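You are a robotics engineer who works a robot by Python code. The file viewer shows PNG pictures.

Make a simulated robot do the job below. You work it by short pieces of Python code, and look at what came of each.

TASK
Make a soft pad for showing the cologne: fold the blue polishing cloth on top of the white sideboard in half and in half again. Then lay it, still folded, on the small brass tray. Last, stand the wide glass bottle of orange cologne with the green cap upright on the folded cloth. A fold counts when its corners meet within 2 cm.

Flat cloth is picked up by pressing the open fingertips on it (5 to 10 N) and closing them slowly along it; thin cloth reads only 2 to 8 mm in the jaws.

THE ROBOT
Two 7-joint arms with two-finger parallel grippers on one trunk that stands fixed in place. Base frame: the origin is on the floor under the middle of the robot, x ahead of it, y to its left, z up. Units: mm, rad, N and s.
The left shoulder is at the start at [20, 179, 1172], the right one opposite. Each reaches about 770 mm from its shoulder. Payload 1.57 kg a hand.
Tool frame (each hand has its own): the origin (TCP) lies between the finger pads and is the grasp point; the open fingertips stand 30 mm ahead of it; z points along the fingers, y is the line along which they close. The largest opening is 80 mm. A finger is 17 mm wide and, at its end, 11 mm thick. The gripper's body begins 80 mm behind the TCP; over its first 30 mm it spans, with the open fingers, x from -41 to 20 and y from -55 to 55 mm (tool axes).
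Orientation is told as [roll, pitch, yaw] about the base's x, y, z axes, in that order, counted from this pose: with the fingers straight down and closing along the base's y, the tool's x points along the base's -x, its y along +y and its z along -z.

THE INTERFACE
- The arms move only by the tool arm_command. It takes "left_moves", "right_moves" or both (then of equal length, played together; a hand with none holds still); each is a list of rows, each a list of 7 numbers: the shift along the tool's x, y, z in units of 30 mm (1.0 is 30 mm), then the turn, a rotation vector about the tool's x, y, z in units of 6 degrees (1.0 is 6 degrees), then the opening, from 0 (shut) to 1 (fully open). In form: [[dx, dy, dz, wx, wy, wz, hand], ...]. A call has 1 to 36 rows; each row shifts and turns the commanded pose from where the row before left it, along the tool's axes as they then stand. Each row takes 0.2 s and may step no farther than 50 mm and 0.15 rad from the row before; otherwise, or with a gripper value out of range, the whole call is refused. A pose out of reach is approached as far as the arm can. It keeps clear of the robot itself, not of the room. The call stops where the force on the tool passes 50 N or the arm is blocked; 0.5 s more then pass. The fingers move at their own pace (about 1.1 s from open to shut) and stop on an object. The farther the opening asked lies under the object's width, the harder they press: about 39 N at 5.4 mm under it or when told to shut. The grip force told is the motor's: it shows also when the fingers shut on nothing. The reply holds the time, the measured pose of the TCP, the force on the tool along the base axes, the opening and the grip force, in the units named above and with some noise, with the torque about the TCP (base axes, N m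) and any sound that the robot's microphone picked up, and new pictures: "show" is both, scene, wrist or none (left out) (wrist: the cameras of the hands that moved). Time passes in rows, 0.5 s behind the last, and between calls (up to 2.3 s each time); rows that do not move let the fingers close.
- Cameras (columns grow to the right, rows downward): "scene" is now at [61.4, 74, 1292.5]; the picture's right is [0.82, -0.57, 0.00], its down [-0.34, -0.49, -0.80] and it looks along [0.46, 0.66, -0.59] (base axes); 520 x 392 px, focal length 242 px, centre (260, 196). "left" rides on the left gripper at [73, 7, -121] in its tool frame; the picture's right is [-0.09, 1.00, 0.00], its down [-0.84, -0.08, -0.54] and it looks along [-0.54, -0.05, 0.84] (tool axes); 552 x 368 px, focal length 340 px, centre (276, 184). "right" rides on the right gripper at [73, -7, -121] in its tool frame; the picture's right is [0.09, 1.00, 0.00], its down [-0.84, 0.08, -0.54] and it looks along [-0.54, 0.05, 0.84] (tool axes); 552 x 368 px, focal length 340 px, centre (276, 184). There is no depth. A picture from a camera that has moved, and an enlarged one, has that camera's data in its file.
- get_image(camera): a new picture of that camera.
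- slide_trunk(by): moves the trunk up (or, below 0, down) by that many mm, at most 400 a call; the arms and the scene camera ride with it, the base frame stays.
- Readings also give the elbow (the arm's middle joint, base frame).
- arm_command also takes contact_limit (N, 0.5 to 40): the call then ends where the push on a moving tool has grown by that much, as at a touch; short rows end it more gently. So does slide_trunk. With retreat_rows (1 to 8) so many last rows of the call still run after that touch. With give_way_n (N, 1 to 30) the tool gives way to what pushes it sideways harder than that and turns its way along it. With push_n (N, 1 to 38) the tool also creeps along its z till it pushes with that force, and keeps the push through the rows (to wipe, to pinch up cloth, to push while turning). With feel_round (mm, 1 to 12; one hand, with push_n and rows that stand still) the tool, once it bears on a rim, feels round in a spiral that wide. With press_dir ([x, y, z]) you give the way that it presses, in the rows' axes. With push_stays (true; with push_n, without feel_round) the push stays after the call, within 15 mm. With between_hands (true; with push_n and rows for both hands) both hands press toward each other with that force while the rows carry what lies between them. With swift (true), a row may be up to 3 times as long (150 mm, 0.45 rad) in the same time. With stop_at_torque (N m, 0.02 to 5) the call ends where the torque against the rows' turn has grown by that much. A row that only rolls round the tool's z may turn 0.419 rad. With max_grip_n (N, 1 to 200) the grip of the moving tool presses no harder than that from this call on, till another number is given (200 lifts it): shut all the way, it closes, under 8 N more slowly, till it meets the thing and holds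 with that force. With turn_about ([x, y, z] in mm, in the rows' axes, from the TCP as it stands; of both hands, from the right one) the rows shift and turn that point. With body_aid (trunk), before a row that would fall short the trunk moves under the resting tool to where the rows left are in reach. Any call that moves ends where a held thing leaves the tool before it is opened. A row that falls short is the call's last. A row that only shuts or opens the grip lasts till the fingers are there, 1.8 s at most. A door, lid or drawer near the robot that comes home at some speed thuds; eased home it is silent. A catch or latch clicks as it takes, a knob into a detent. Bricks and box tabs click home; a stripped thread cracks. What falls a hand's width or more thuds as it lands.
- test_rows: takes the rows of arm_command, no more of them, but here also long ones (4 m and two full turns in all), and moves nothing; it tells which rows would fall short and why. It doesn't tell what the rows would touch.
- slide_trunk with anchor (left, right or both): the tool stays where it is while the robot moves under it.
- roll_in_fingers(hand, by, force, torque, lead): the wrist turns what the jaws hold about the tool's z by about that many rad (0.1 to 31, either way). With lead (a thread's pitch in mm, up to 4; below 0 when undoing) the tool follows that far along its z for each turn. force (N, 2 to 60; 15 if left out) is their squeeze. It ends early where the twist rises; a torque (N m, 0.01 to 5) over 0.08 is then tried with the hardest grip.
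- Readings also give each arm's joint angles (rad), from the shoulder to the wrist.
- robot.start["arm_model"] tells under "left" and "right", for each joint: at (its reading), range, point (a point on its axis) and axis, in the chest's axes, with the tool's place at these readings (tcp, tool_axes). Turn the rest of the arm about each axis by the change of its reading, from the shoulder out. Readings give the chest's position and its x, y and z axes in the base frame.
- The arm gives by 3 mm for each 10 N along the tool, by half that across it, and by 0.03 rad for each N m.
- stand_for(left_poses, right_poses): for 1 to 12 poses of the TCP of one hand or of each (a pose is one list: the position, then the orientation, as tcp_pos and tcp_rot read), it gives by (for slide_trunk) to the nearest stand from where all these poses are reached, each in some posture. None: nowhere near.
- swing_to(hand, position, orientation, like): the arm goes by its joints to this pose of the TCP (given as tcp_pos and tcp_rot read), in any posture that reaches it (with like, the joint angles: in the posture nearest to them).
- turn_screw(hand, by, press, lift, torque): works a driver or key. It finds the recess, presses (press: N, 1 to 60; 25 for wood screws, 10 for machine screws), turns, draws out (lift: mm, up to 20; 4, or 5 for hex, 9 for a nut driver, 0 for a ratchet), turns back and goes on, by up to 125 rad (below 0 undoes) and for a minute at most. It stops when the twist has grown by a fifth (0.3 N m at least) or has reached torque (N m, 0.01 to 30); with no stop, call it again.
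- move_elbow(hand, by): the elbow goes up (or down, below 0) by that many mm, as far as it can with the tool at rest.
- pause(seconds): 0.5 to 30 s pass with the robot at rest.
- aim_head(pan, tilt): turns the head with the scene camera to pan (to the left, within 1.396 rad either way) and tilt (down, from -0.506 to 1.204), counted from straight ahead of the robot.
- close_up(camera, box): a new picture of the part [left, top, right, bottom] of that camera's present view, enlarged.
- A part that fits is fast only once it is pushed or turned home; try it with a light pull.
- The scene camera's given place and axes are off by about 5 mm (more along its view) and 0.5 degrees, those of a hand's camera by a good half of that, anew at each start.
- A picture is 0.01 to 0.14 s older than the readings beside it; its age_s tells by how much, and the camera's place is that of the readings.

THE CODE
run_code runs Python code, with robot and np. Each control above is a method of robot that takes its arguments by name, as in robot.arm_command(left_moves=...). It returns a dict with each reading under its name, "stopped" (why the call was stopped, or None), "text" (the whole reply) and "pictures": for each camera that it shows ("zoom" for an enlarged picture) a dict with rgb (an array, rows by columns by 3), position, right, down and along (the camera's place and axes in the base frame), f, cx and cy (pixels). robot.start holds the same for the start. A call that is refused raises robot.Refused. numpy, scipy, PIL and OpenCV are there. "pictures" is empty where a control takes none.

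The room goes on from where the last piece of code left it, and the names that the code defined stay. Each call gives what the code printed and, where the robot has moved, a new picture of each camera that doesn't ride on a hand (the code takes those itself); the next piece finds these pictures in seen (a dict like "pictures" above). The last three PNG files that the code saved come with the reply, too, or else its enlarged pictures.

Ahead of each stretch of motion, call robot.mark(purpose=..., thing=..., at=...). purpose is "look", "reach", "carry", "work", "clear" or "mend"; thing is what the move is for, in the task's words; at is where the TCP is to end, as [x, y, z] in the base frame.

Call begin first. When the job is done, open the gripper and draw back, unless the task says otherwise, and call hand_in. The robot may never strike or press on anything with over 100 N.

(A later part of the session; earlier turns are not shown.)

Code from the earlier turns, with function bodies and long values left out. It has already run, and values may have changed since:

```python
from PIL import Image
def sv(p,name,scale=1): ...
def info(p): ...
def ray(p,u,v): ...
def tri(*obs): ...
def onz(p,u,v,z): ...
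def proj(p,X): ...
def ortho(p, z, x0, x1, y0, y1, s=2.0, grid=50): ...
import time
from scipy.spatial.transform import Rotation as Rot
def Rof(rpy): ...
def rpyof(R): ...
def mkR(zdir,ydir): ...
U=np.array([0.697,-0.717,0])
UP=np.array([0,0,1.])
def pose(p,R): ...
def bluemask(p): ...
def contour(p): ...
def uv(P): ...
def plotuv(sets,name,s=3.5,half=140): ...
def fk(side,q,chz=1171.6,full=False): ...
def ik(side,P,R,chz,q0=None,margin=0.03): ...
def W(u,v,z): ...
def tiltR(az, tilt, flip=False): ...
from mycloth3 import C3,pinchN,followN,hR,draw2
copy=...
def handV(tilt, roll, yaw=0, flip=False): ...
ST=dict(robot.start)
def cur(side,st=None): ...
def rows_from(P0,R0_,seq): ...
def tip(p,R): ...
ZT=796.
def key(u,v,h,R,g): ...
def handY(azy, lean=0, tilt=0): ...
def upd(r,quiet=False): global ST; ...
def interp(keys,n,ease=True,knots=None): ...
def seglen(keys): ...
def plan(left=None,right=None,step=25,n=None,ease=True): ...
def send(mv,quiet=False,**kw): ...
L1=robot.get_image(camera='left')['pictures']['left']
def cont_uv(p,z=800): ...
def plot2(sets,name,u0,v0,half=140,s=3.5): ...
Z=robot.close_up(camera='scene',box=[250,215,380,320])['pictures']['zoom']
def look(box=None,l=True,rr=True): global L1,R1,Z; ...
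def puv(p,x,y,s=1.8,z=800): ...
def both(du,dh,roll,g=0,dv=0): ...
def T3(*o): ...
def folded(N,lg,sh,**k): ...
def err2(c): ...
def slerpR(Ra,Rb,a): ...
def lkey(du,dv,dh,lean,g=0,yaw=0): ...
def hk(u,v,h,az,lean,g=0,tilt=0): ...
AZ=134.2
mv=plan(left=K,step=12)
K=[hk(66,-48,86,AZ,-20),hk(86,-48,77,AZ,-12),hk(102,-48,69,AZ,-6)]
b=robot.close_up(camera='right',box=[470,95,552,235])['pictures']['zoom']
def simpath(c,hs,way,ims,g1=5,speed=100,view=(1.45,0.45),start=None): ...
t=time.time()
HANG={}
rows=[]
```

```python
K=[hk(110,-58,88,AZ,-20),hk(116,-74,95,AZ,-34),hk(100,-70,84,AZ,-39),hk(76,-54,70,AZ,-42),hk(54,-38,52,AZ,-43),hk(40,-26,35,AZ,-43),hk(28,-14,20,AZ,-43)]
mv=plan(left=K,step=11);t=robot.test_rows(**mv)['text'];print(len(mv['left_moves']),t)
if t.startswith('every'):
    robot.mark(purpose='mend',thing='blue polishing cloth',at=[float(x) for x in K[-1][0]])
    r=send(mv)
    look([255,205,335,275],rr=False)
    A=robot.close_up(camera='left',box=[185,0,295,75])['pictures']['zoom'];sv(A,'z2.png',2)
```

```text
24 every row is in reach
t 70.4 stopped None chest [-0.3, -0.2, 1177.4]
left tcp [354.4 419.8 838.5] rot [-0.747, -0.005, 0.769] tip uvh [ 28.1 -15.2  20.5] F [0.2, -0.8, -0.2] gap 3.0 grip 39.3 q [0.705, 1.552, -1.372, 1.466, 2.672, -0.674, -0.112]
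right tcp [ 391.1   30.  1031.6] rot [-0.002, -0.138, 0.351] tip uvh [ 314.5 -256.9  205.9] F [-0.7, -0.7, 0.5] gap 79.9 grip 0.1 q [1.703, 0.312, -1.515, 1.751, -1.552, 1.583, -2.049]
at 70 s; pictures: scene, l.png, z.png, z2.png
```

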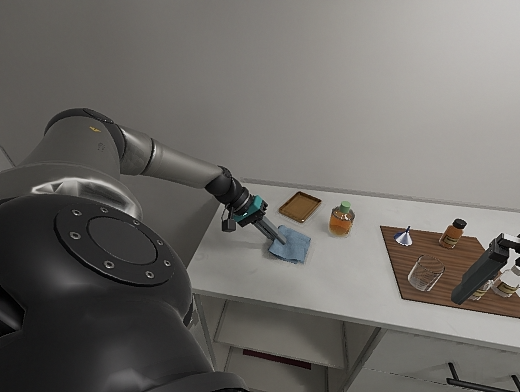

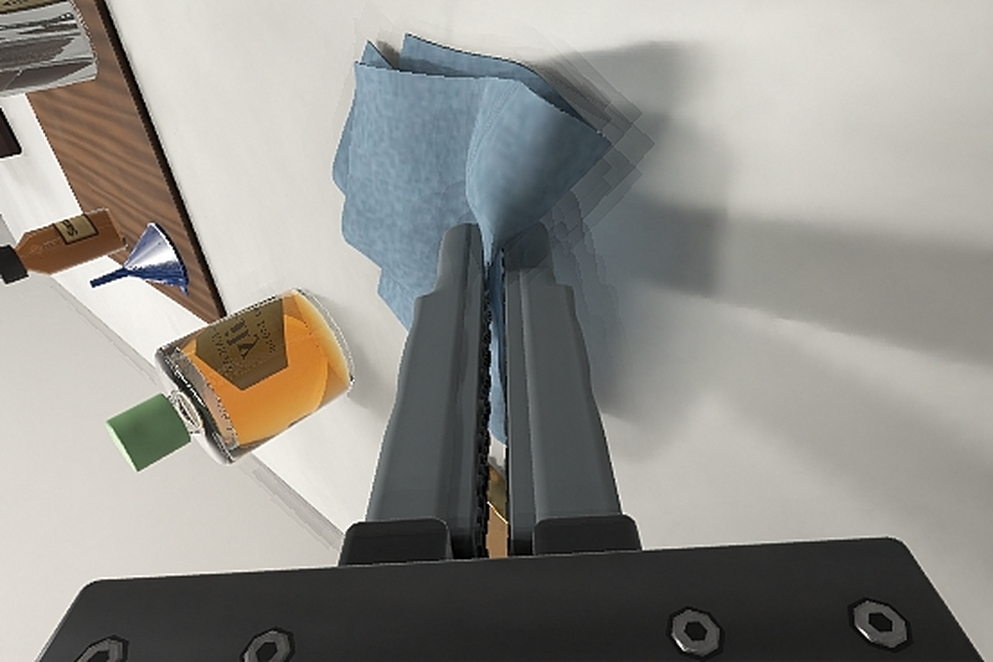

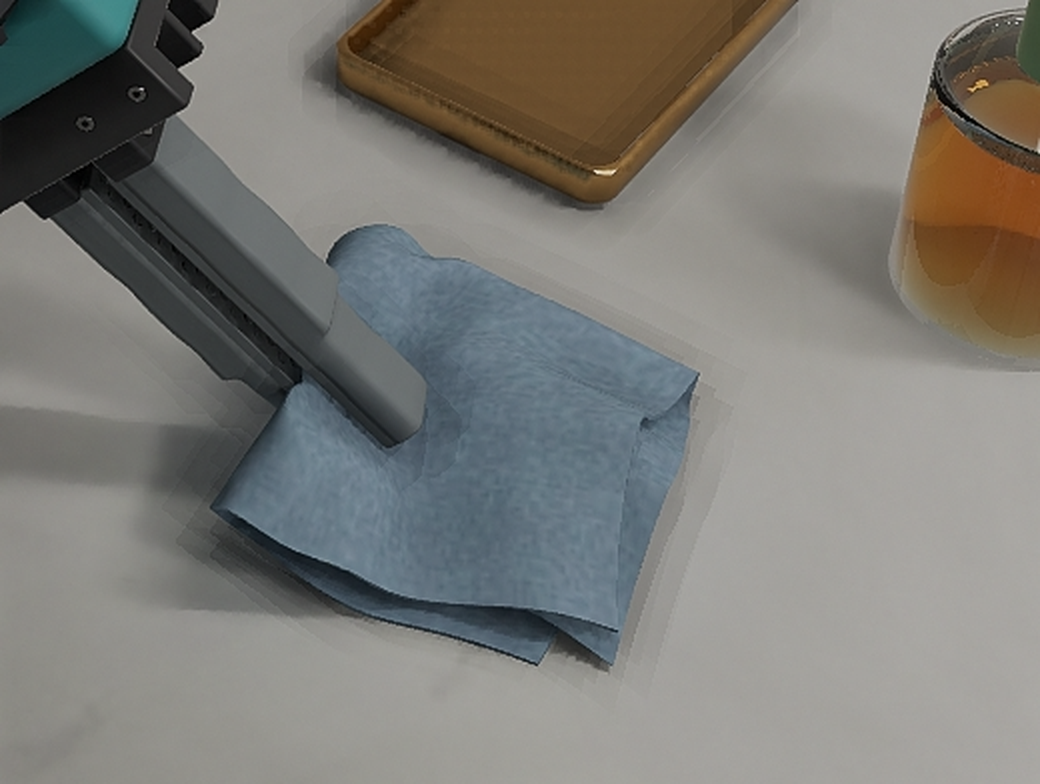

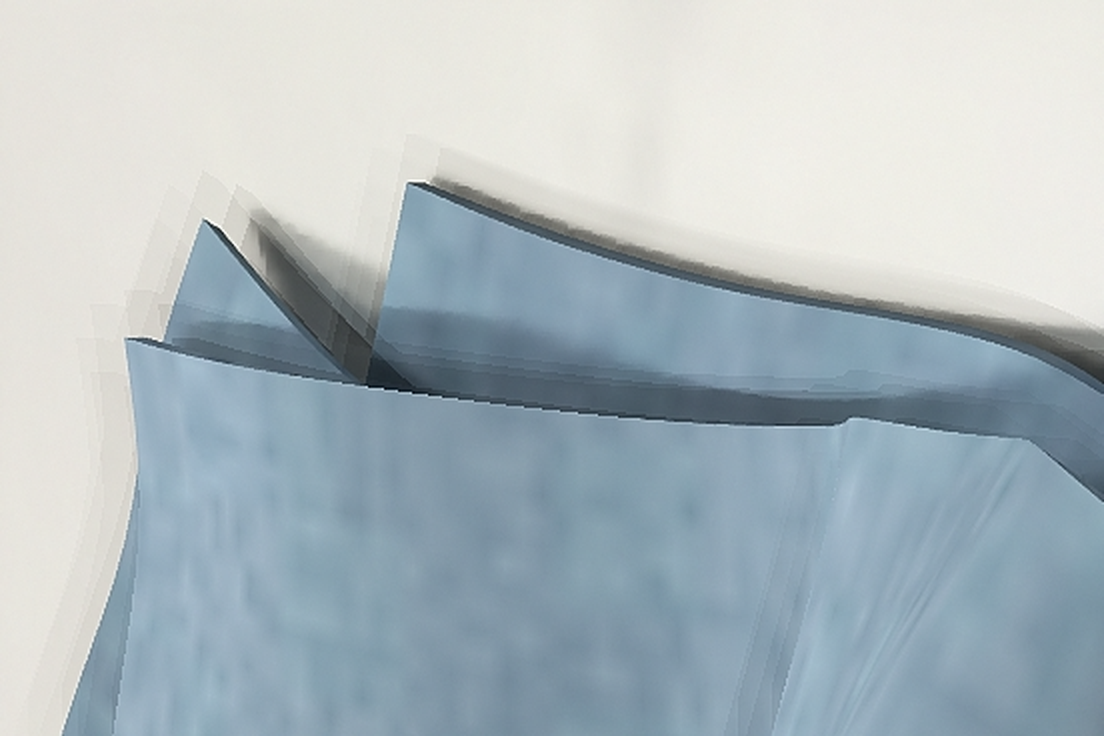

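```python
c_={'NR':T3((Z,613/2,667/2),(A,205/2,220/2)),'NL':T3((Z,618/2,631/2),(A,126/2,339/2)),'FL':T3((Z,538/2,664/2),(A,408/2,183/2)),'apex':T3((Z,211/2,509/2),(L1,611/1.8,144/1.8)),'tc':T3((Z,698/2,373/2),(L1,377/1.8,293/1.8))}
print(c_)
b=robot.close_up(camera='scene',box=[278,228,318,268])['pictures']['zoom'];sv(b,'z2.png',2)
b=robot.close_up(camera='right',box=[490,110,552,215])['pictures']['zoom'];sv(b,'z3.png',2)
```

```text
{'NR': (array([ 84.3, -68. ,   7.1]), [1.9, 1.9]), 'NL': (array([ 84.5, -63.3,  13.7]), [1.8, 1.8]), 'FL': (array([ 68. , -69.8,   6.1]), [1.7, 1.7]), 'apex': (array([ -9.1, -52.2,  20.1]), [1.5, 1.5]), 'tc': (array([99.2, 18.1, 14.9]), [1.9, 1.9])}
at 70 s; pictures: z2.png, z3.png
```

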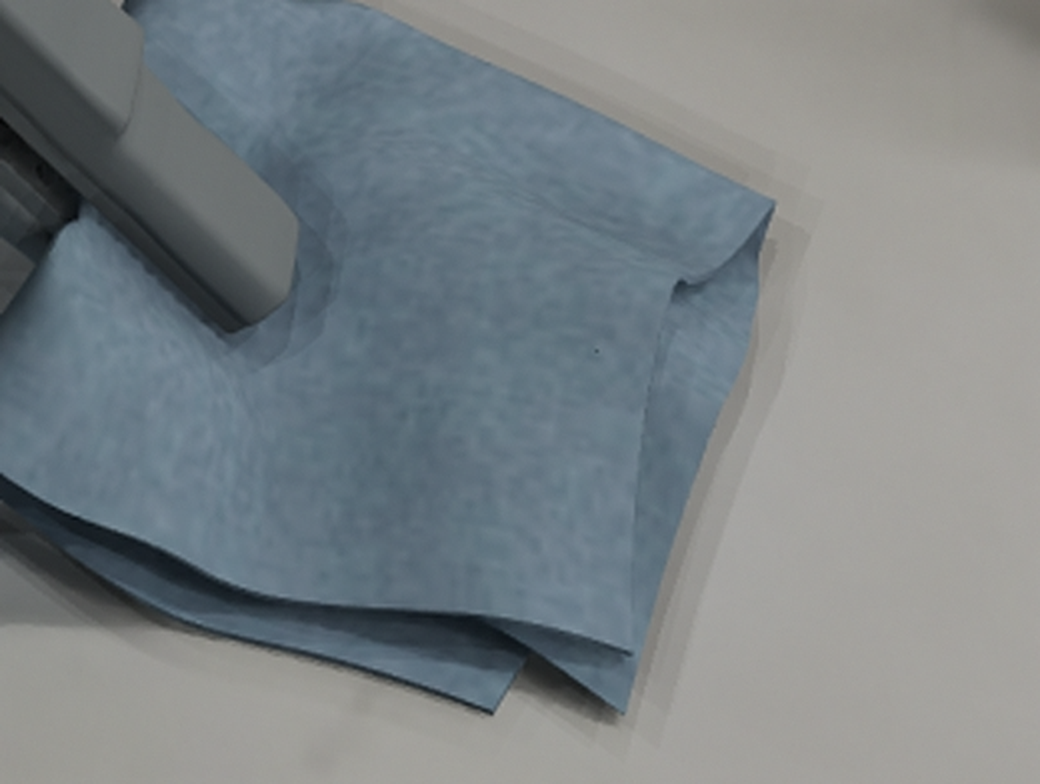

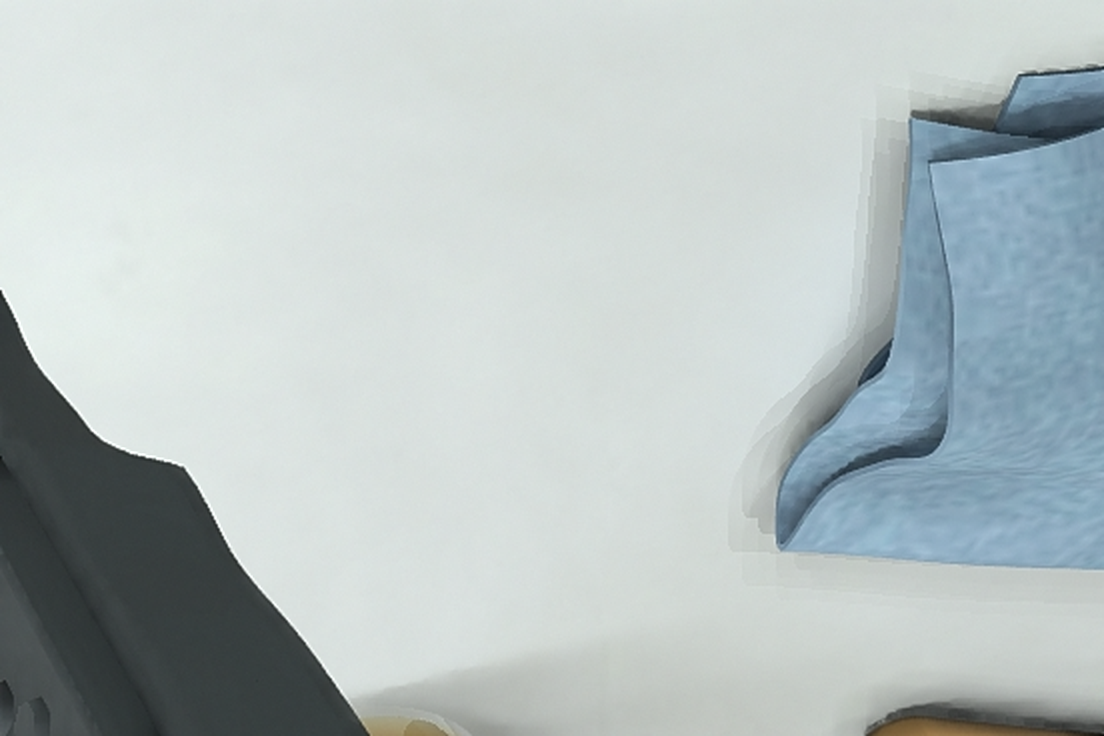

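```python
P,R=cur('left')
robot.mark(purpose='work',thing='blue polishing cloth',at=[float(x) for x in P+UP*3])
r=send(dict(left_moves=rows_from(P,R,[(P+UP*2,R,14),(P+UP*3.5,R,27)])))
r=upd(robot.pause(seconds=1.0),True)
look([255,205,335,275],rr=False)
A=robot.close_up(camera='left',box=[185,0,295,75])['pictures']['zoom'];sv(A,'z2.png',2)
```

```text
t 71.1 stopped None chest [-0.3, -0.2, 1177.4]
left tcp [353.5 418.1 840.7] rot [-0.75, 0.001, 0.769] tip uvh [ 28.8 -17.2  22.7] F [-0.2, 0.0, 0.9] gap 27.1 grip 0.0 q [0.709, 1.557, -1.368, 1.47, 2.662, -0.682, -0.096]
right tcp [ 391.1   30.  1031.6] rot [-0.002, -0.138, 0.351] tip uvh [ 314.5 -256.9  205.9] F [-0.1, 0.1, 0.3] gap 79.9 grip 0.2 q [1.703, 0.312, -1.515, 1.751, -1.552, 1.583, -2.049]
at 72 s; pictures: scene, l.png, z.png, z2.png
```

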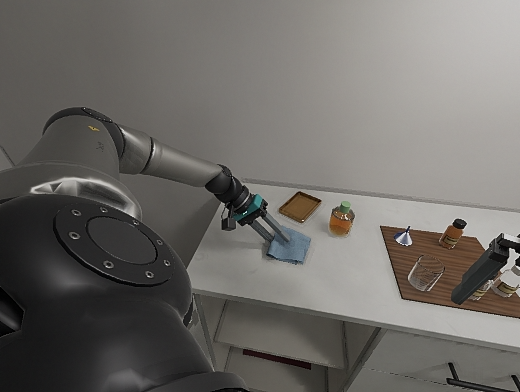

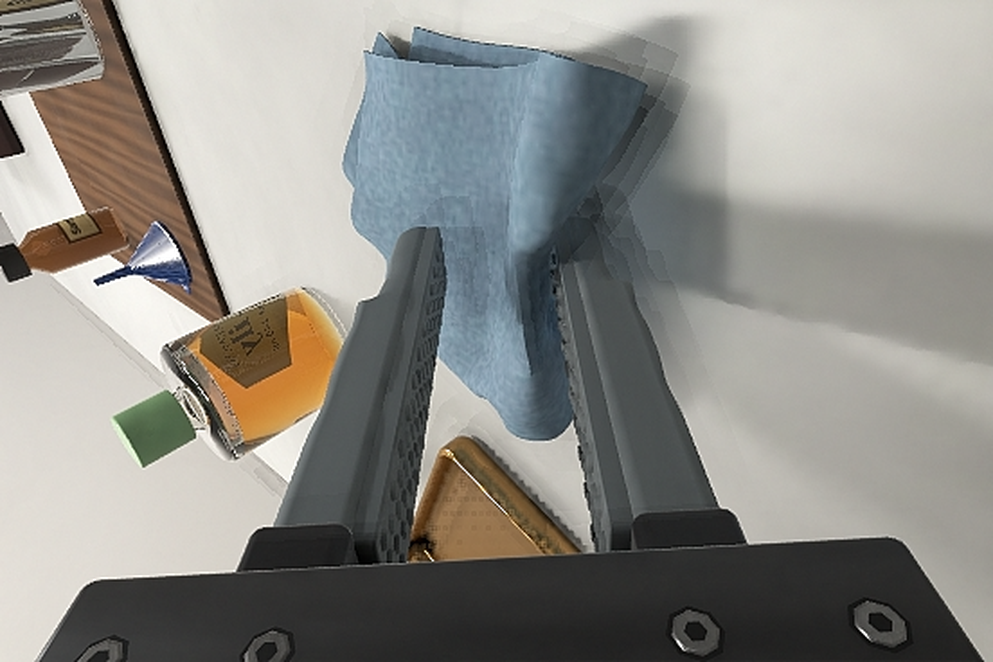

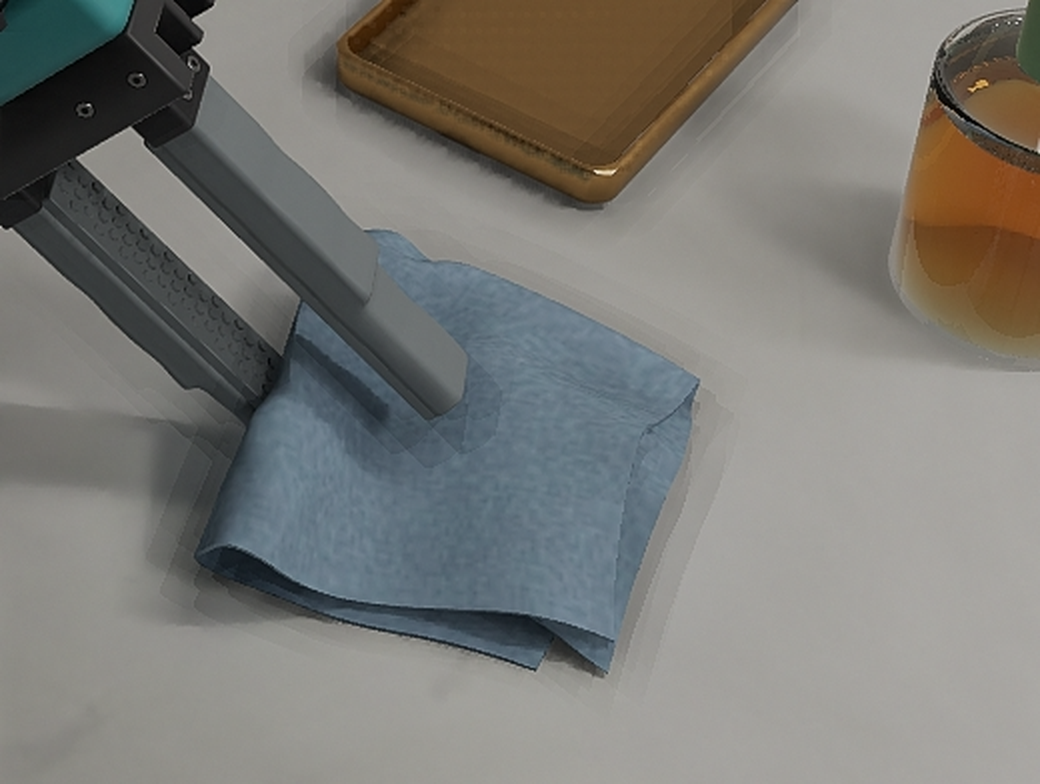

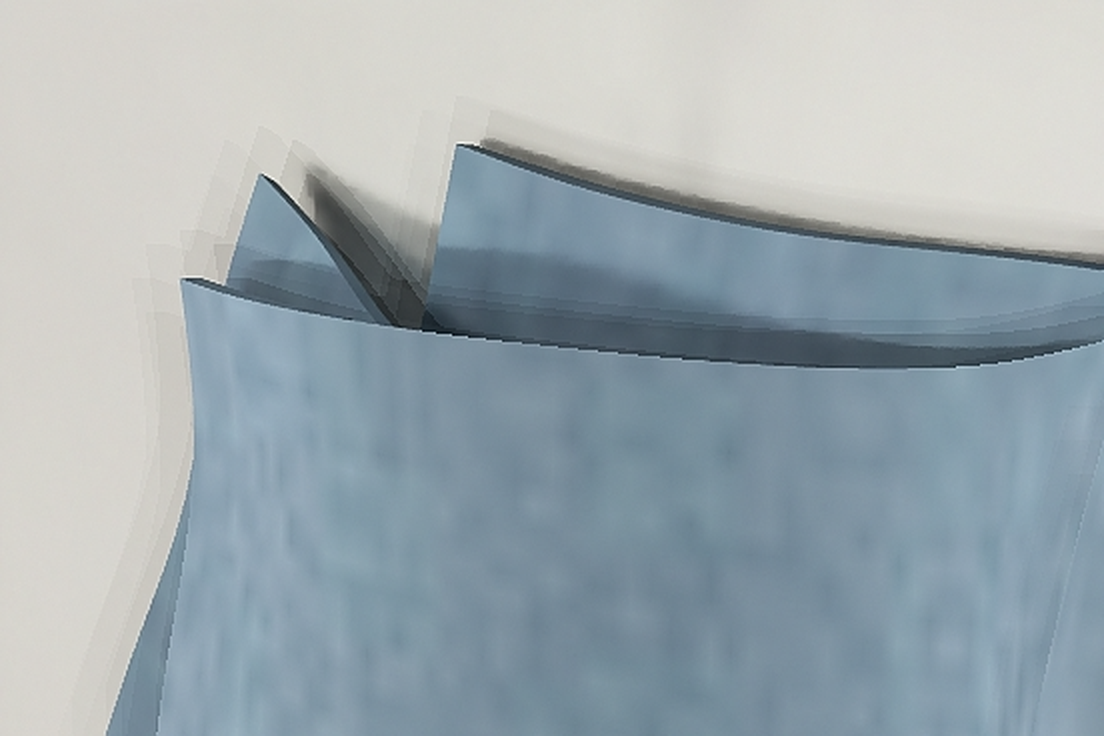

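```python
c_={'NR':T3((Z,607/2,675/2),(A,262/2,174/2)),'NL':T3((Z,614/2,641/2),(A,181/2,279/2)),'FL':T3((Z,537/2,669/2),(A,458/2,145/2)),'apex':T3((Z,195/2,557/2),(L1,647/1.8,85/1.8))}
print(c_)
ZT2=robot.close_up(camera='scene',box=[268,183,332,225])['pictures']['zoom'];sv(ZT2,'z2.png',2)
Image.fromarray(ortho(ZT2,807,420,620,420,600,4.5,20)).save('o1.png')
```

```text
{'NR': (array([ 83. , -69.5,   4.7]), [1.0, 1.0]), 'NL': (array([ 83.6, -65.2,  11. ]), [0.9, 0.9]), 'FL': (array([ 67.5, -70.7,   3.8]), [0.6, 0.6]), 'apex': (array([-11.9, -60.9,  11.3]), [0.1, 0.1])}
at 72 s; pictures: z2.png, o1.png
```

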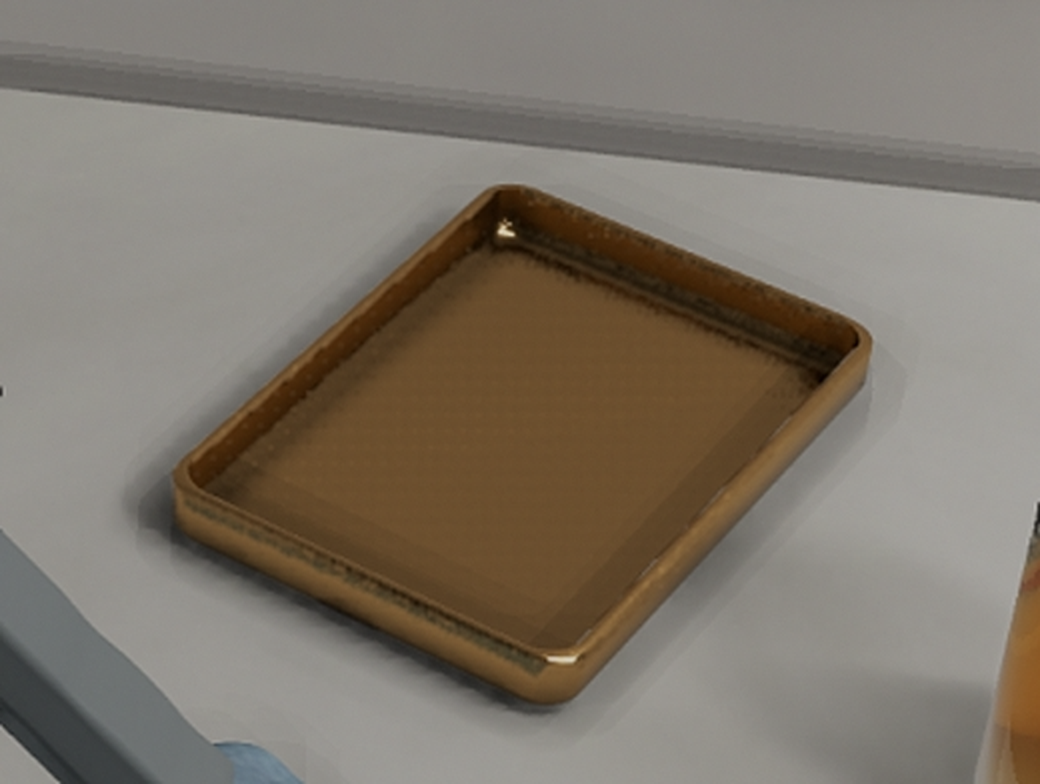

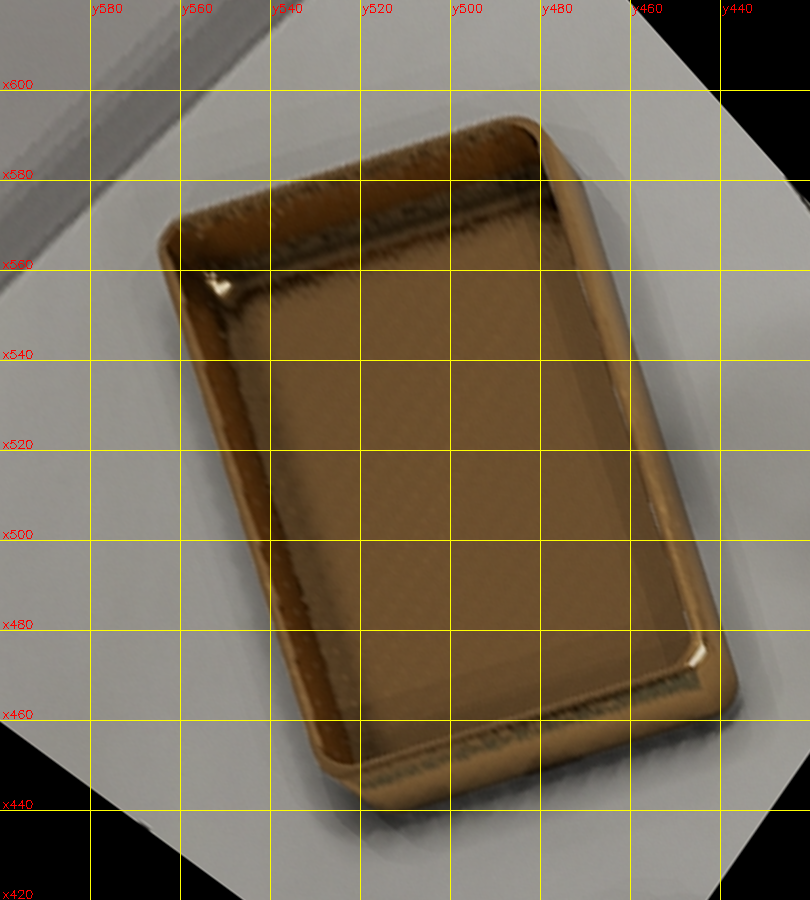

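```python
TC=np.array([521,504.3,0]);ta=np.radians(16.4);TL=np.array([np.cos(ta),np.sin(ta),0]);TS=np.array([np.sin(ta),-np.cos(ta),0])  # TS: to the right
def tk(l,s,h,az=201.5,lean=-43,g=0):
    R=handY(az,lean);return (tip(TC+TL*l+TS*s+UP*(ZT+h),R),R,g)
def tl(p): p=np.array(p)-TC;return np.round([p@TL,p@TS,p[2]-ZT],1)
KA=[hk(40,-12,62,137,-41),hk(52,25,108,152,-38),tk(0,2,118,182,-37),tk(58,2,110,201.5,-38)]
KB=[tk(46,2,92,lean=-40),tk(26,1,76,lean=-42),tk(6,0,56,lean=-44),tk(-6,0,40,lean=-45),tk(-14,0,26,lean=-46)]
P,R=cur('left')
print(robot.test_rows(**plan(left=KA+KB,step=20))['text'])
q=np.array(ST['left_joint angles'])
for p,r_,g in KA+KB:
    q,e=ik('left',p,r_,1177,q);print(np.round(q,2),round(e,1))
```

```text
every row is in reach
[ 0.75  1.62 -1.28  1.6   2.44 -0.67  0.21] 0.0
[ 0.79  1.65 -1.13  1.69  2.02 -0.66  0.87] 0.0
[ 1.05  1.31 -1.14  1.27  1.49 -0.82  1.54] 0.0
[ 1.16  1.06 -1.18  1.03  1.14 -0.87  1.98] 0.0
[ 1.09  1.12 -1.2   1.14  1.08 -0.79  2.1 ] 0.0
[ 1.    1.2  -1.21  1.28  0.98 -0.71  2.26] 0.0
[ 0.9   1.25 -1.22  1.38  0.83 -0.63  2.43] 0.0
[ 0.83  1.27 -1.22  1.43  0.72 -0.59  2.56] 0.0
[ 0.77  1.27 -1.21  1.44  0.62 -0.56  2.66] 0.0
at 72 s; pictures: scene
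```

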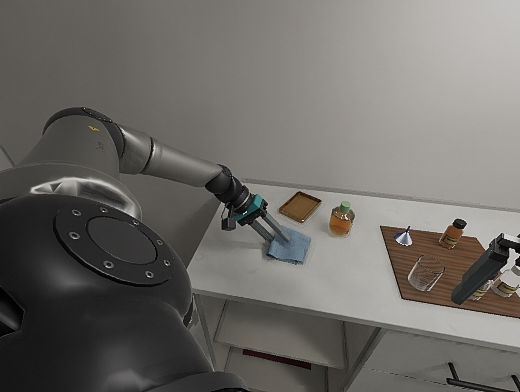

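```python
P,R=cur('left')
robot.mark(purpose='reach',thing='folded cloth',at=[float(x) for x in P+U*2-UP*4])
r=send(dict(left_moves=rows_from(P,R,[(P+U*1-UP*1.5,R,19),(P+U*2-UP*3,R,11),(P+U*2-UP*4,R,0),(P+U*2-UP*4,R,0)])))
look([255,205,335,275],rr=False)
```

```text
t 73.4 stopped None chest [-0.3, -0.2, 1177.4]
left tcp [354.8 418.1 833.6] rot [-0.749, 0.0, 0.77] tip uvh [ 29.6 -16.2  15.6] F [0.8, 0.7, 0.8] gap 3.2 grip 39.6 q [0.703, 1.543, -1.37, 1.454, 2.669, -0.679, -0.108]
right tcp [ 391.1   30.  1031.6] rot [-0.002, -0.138, 0.351] tip uvh [ 314.5 -256.9  205.9] F [-0.9, 0.1, -0.4] gap 79.9 grip 0.1 q [1.703, 0.312, -1.515, 1.751, -1.552, 1.583, -2.049]
at 73 s; pictures: scene, l.png, z.png
```

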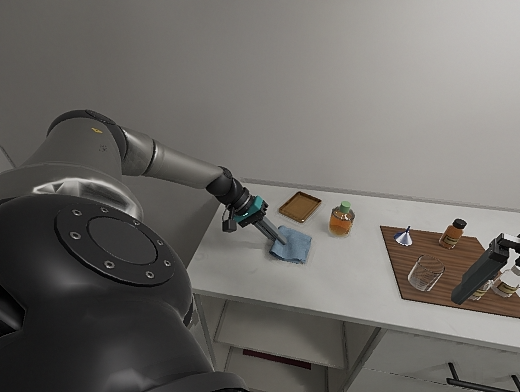

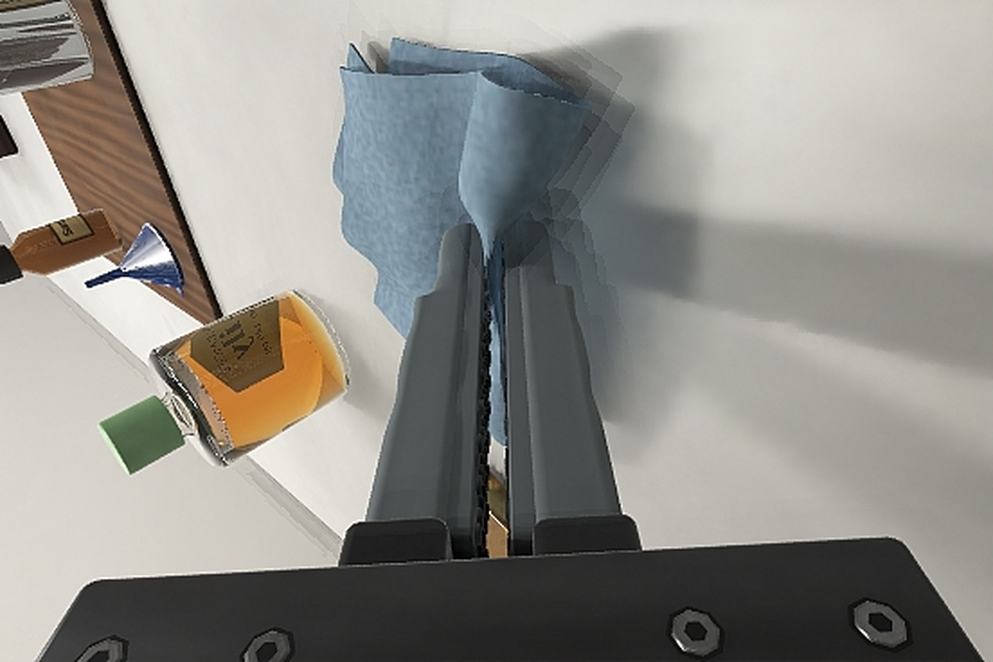

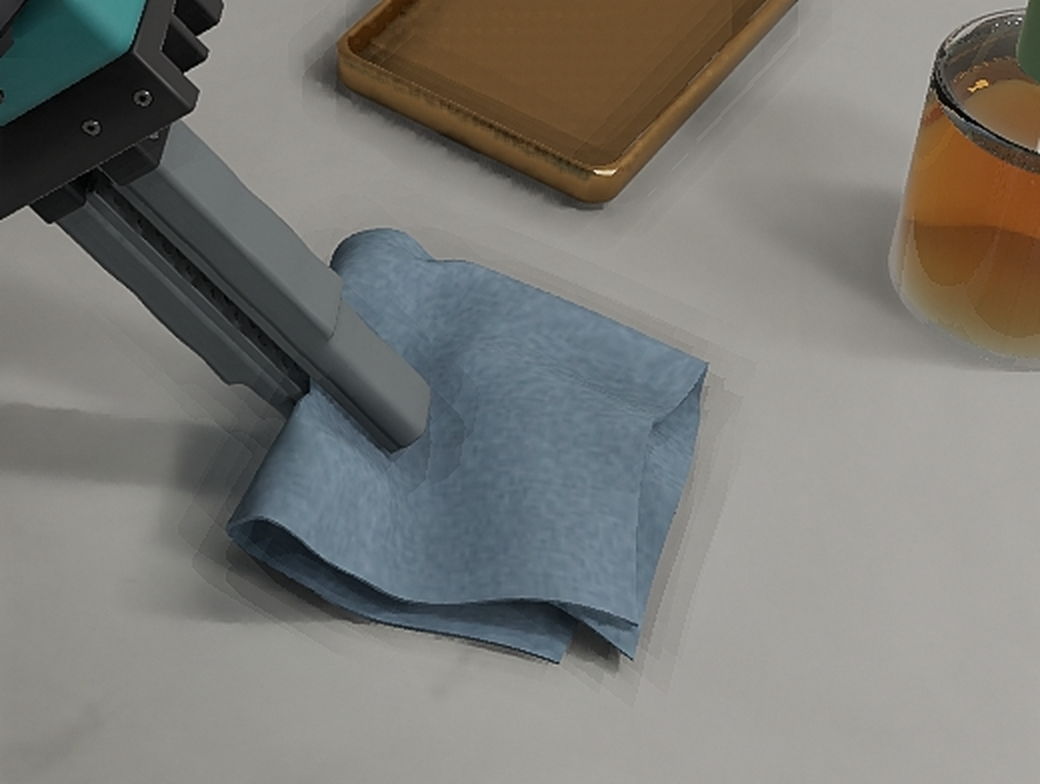

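```python
robot.mark(purpose='carry',thing='folded cloth',at=[float(x) for x in KB[-1][0]])
mv=plan(left=KA,step=19);print(len(mv['left_moves']))
r=send(mv)
look([262,160,362,240],rr=True)
```

```text
18
t 77.5 stopped None chest [-0.3, -0.7, 1178.5]
left tcp [560.6 512.1 932.9] rot [-0.663, -0.003, 1.942] tip uvh [ 92.4 213.9 113.3] F [0.2, -0.5, 0.0] gap 3.2 grip 39.0 q [1.094, 1.051, -1.058, 1.044, 1.086, -0.909, 1.967]
right tcp [ 391.    30.  1031.7] rot [-0.002, -0.138, 0.351] tip uvh [ 314.4 -257.   206. ] F [0.2, -0.7, 0.2] gap 79.9 grip 0.2 q [1.702, 0.312, -1.517, 1.752, -1.555, 1.581, -2.049]
at 78 s; pictures: scene, l.png, r.png, z.png
```

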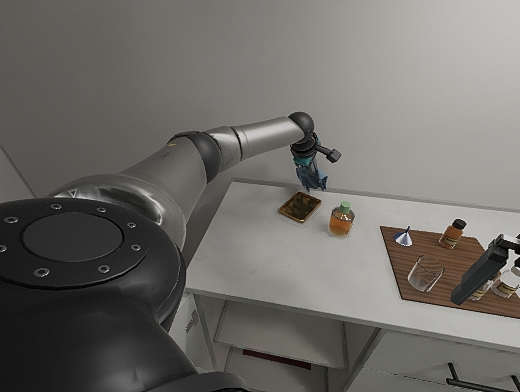

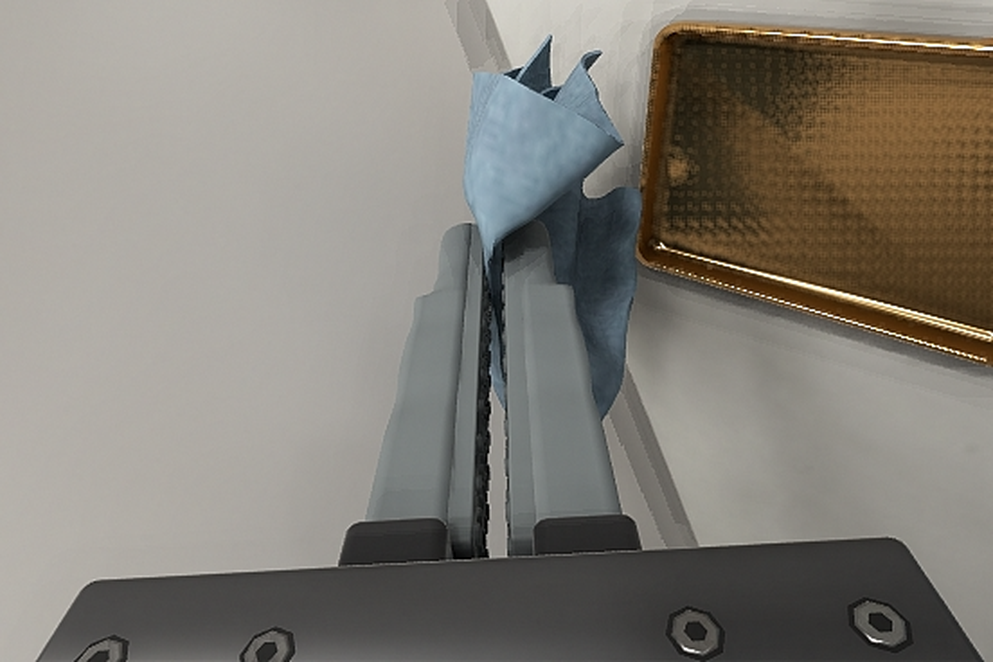

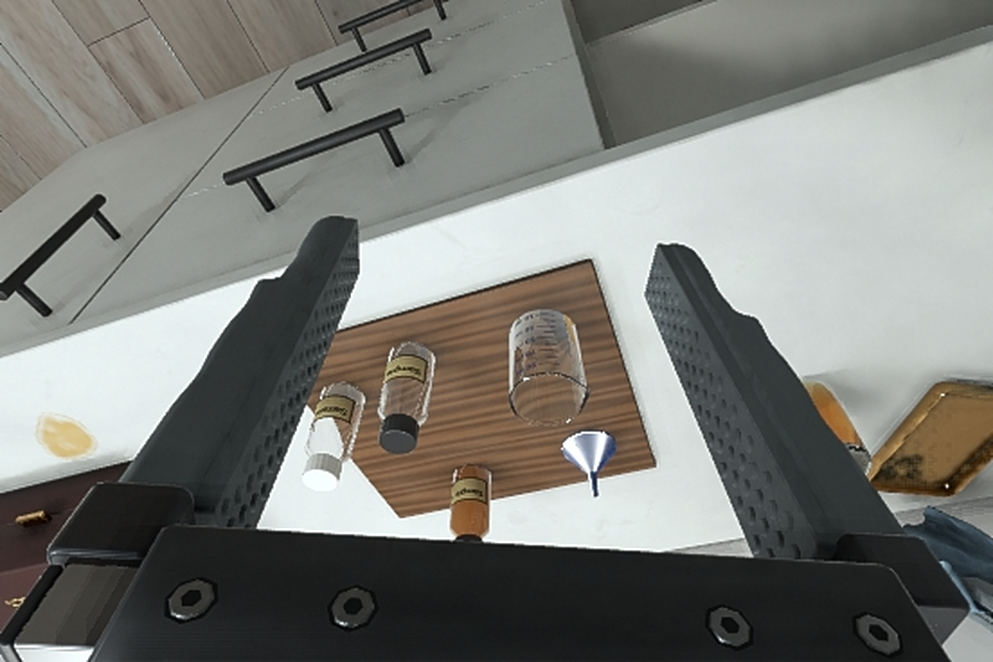

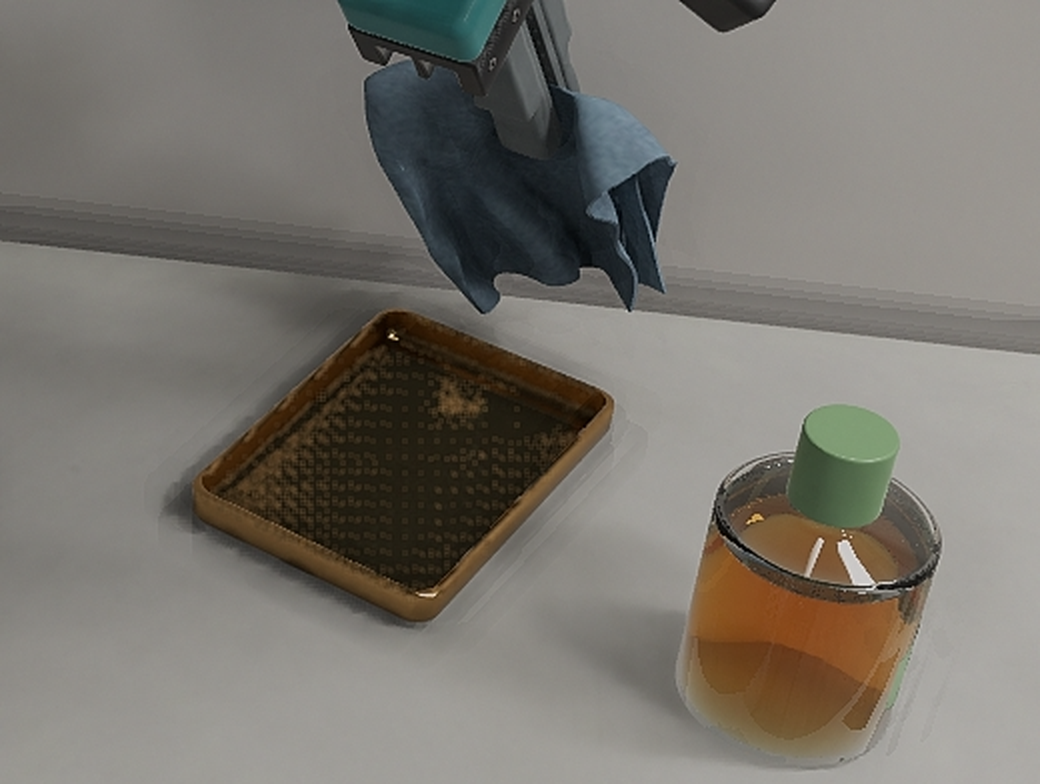

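```python
def TT(*o):
    x,e=tri(*o);return tl(x),e
P,R=cur('left');print('tips',tl(P+30*R[:,2]))
print('FL',TT((Z,631/2,310/2),(L1,601/1.8,52/1.8)),'NR',TT((Z,665/2,294/2),(L1,552/1.8,35/1.8)),'lead crease',TT((Z,484/2,313/2),(L1,638/1.8,190/1.8)))
print('rim far right',TT((Z,611/2,398/2),(L1,660/1.8,28/1.8)),'rim far left',TT((Z,385/2,310/2),(L1,638/1.8,262/1.8)))
for h in(12,15): print(h,[tl(onz(L1,x/1.8,y/1.8,ZT+h)).tolist() for x,y in((690,24),(990,42),(660,270),(990,364),(645,140))])
A=robot.close_up(camera='left',box=[250,5,370,125])['pictures']['zoom'];sv(A,'z2.png',2)
B=robot.close_up(camera='scene',box=[295,164,335,196])['pictures']['zoom'];sv(B,'z3.png',2)
```

```text
tips [ 58.6   2.1 113.3]
FL (array([66.8, 40.6, 45.6]), [0.1, 0.1]) NR (array([87.8, 43.1, 41.7]), [0.3, 0.3]) lead crease (array([56.8, -7.4, 28.9]), [0.8, 0.8])
rim far right (array([63.7, 41.7, 10.9]), [0.7, 0.7]) rim far left (array([ 61.6, -47.8,   9.7]), [0.9, 0.9])
12 [[53.1, 44.7, 12.0], [-28.6, 47.1, 12.0], [50.6, -48.0, 12.0], [-62.7, -44.2, 12.0], [64.1, 4.0, 12.0]]
15 [[51.9, 45.2, 15.0], [-28.7, 47.6, 15.0], [49.4, -46.2, 15.0], [-62.3, -42.4, 15.0], [62.8, 5.1, 15.0]]
at 78 s; pictures: z2.png, z3.png
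```

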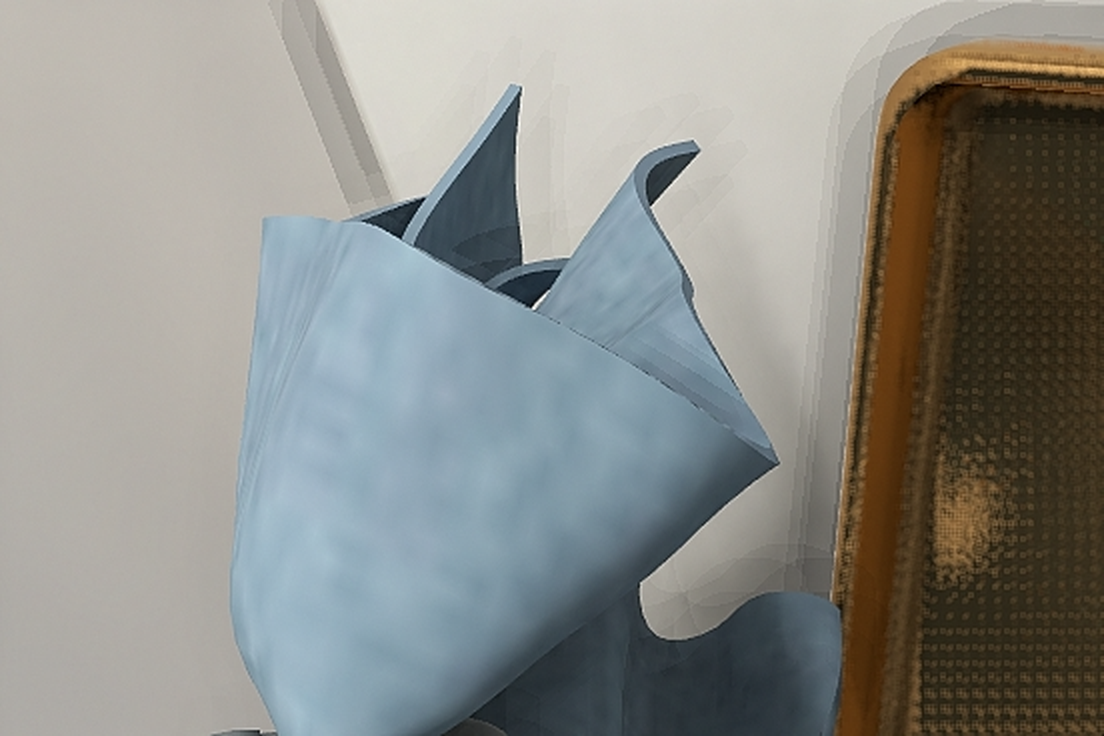

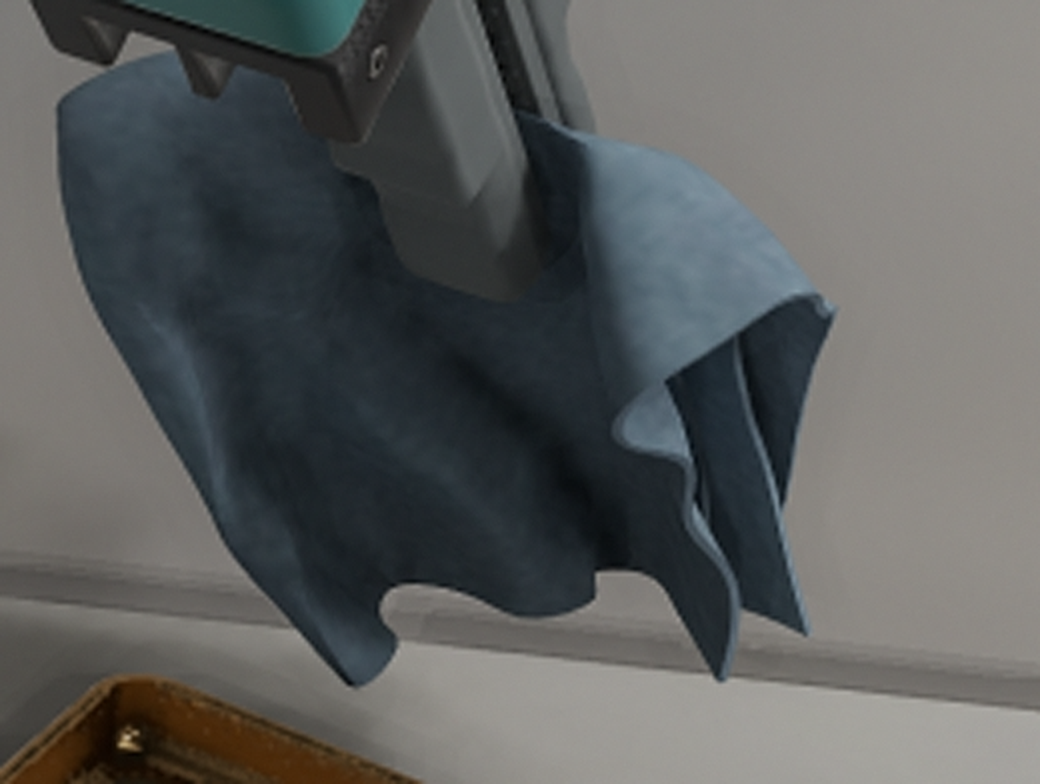

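```python
KB=[tk(50,5,92,lean=-41),tk(38,6,74,lean=-43),tk(17,5,62,lean=-45),tk(2,4,48,lean=-46)]
r=send(plan(left=KB,step=8))
P,R=cur('left');print('tips',tl(P+30*R[:,2]))
look([270,172,340,228],rr=False)
```

```text
t 80.6 stopped None chest [0.2, -0.4, 1172.7]
left tcp [501.8 493.2 864.4] rot [-0.798, 0.003, 1.949] tip uvh [ 66.1 161.4  47.5] F [0.4, 0.9, -0.2] gap 3.2 grip 38.9 q [0.806, 1.264, -1.147, 1.436, 0.721, -0.623, 2.538]
right tcp [ 391.1   30.  1031.9] rot [-0.002, -0.138, 0.351] tip uvh [ 314.5 -256.9  206.2] F [-0.8, -0.1, -0.1] gap 79.9 grip 0.1 q [1.709, 0.311, -1.51, 1.749, -1.546, 1.588, -2.051]
tips [-0.2  3.3 47.5]
at 81 s; pictures: scene, l.png, z.png
```

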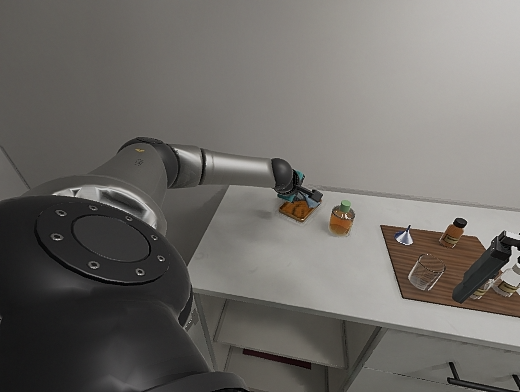

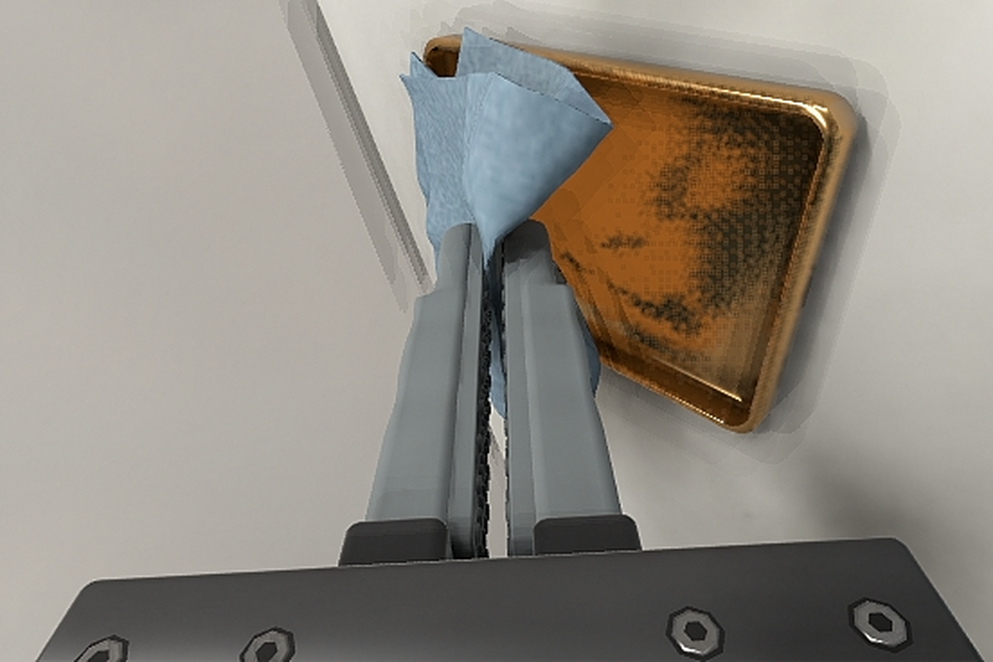

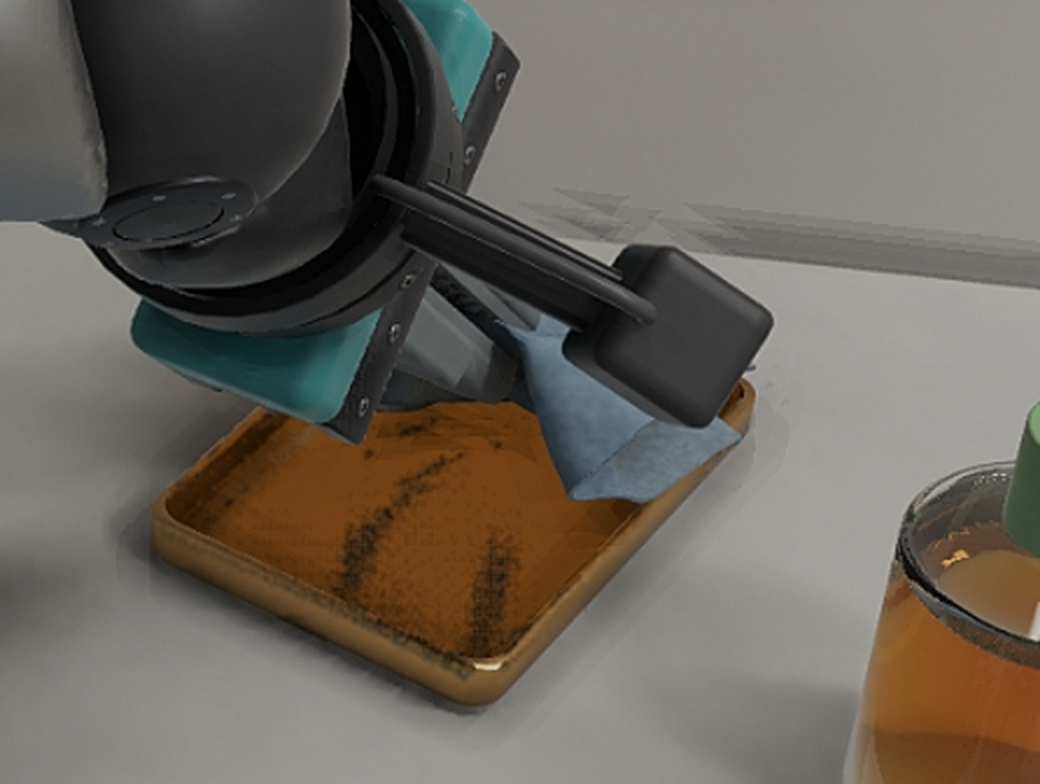

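```python
print('FL',TT((Z,741/2,437/2),(L1,465/1.8,27/1.8)),'NR',TT((Z,756/2,368/2),(L1,413/1.8,52/1.8)))
KB=[tk(-10,6,35,lean=-47),tk(-19,7,23,lean=-48)]
r=send(plan(left=KB,step=7))
P,R=cur('left');print('tips',tl(P+30*R[:,2]))
look([270,176,340,232],rr=True)
```

```text
FL (array([38.4, 51.9, 18.2]), [1.9, 1.9]) NR (array([54.1, 45.3, 26. ]), [1.7, 1.7])
t 81.9 stopped None chest [0.3, -0.4, 1172.8]
left tcp [485.1 484.1 838.8] rot [-0.84, -0.001, 1.947] tip uvh [ 61.3 143.8  22.8] F [-0.1, 0.6, 0.0] gap 3.2 grip 38.9 q [0.674, 1.274, -1.119, 1.497, 0.476, -0.572, 2.777]
right tcp [ 391.1   30.1 1031.6] rot [-0.003, -0.137, 0.353] tip uvh [ 314.5 -256.9  205.9] F [-0.1, 0.1, 0.2] gap 79.9 grip 0.0 q [1.709, 0.311, -1.511, 1.749, -1.546, 1.587, -2.051]
tips [-17.9   7.2  22.8]
at 82 s; pictures: scene, l.png, r.png, z.png
```

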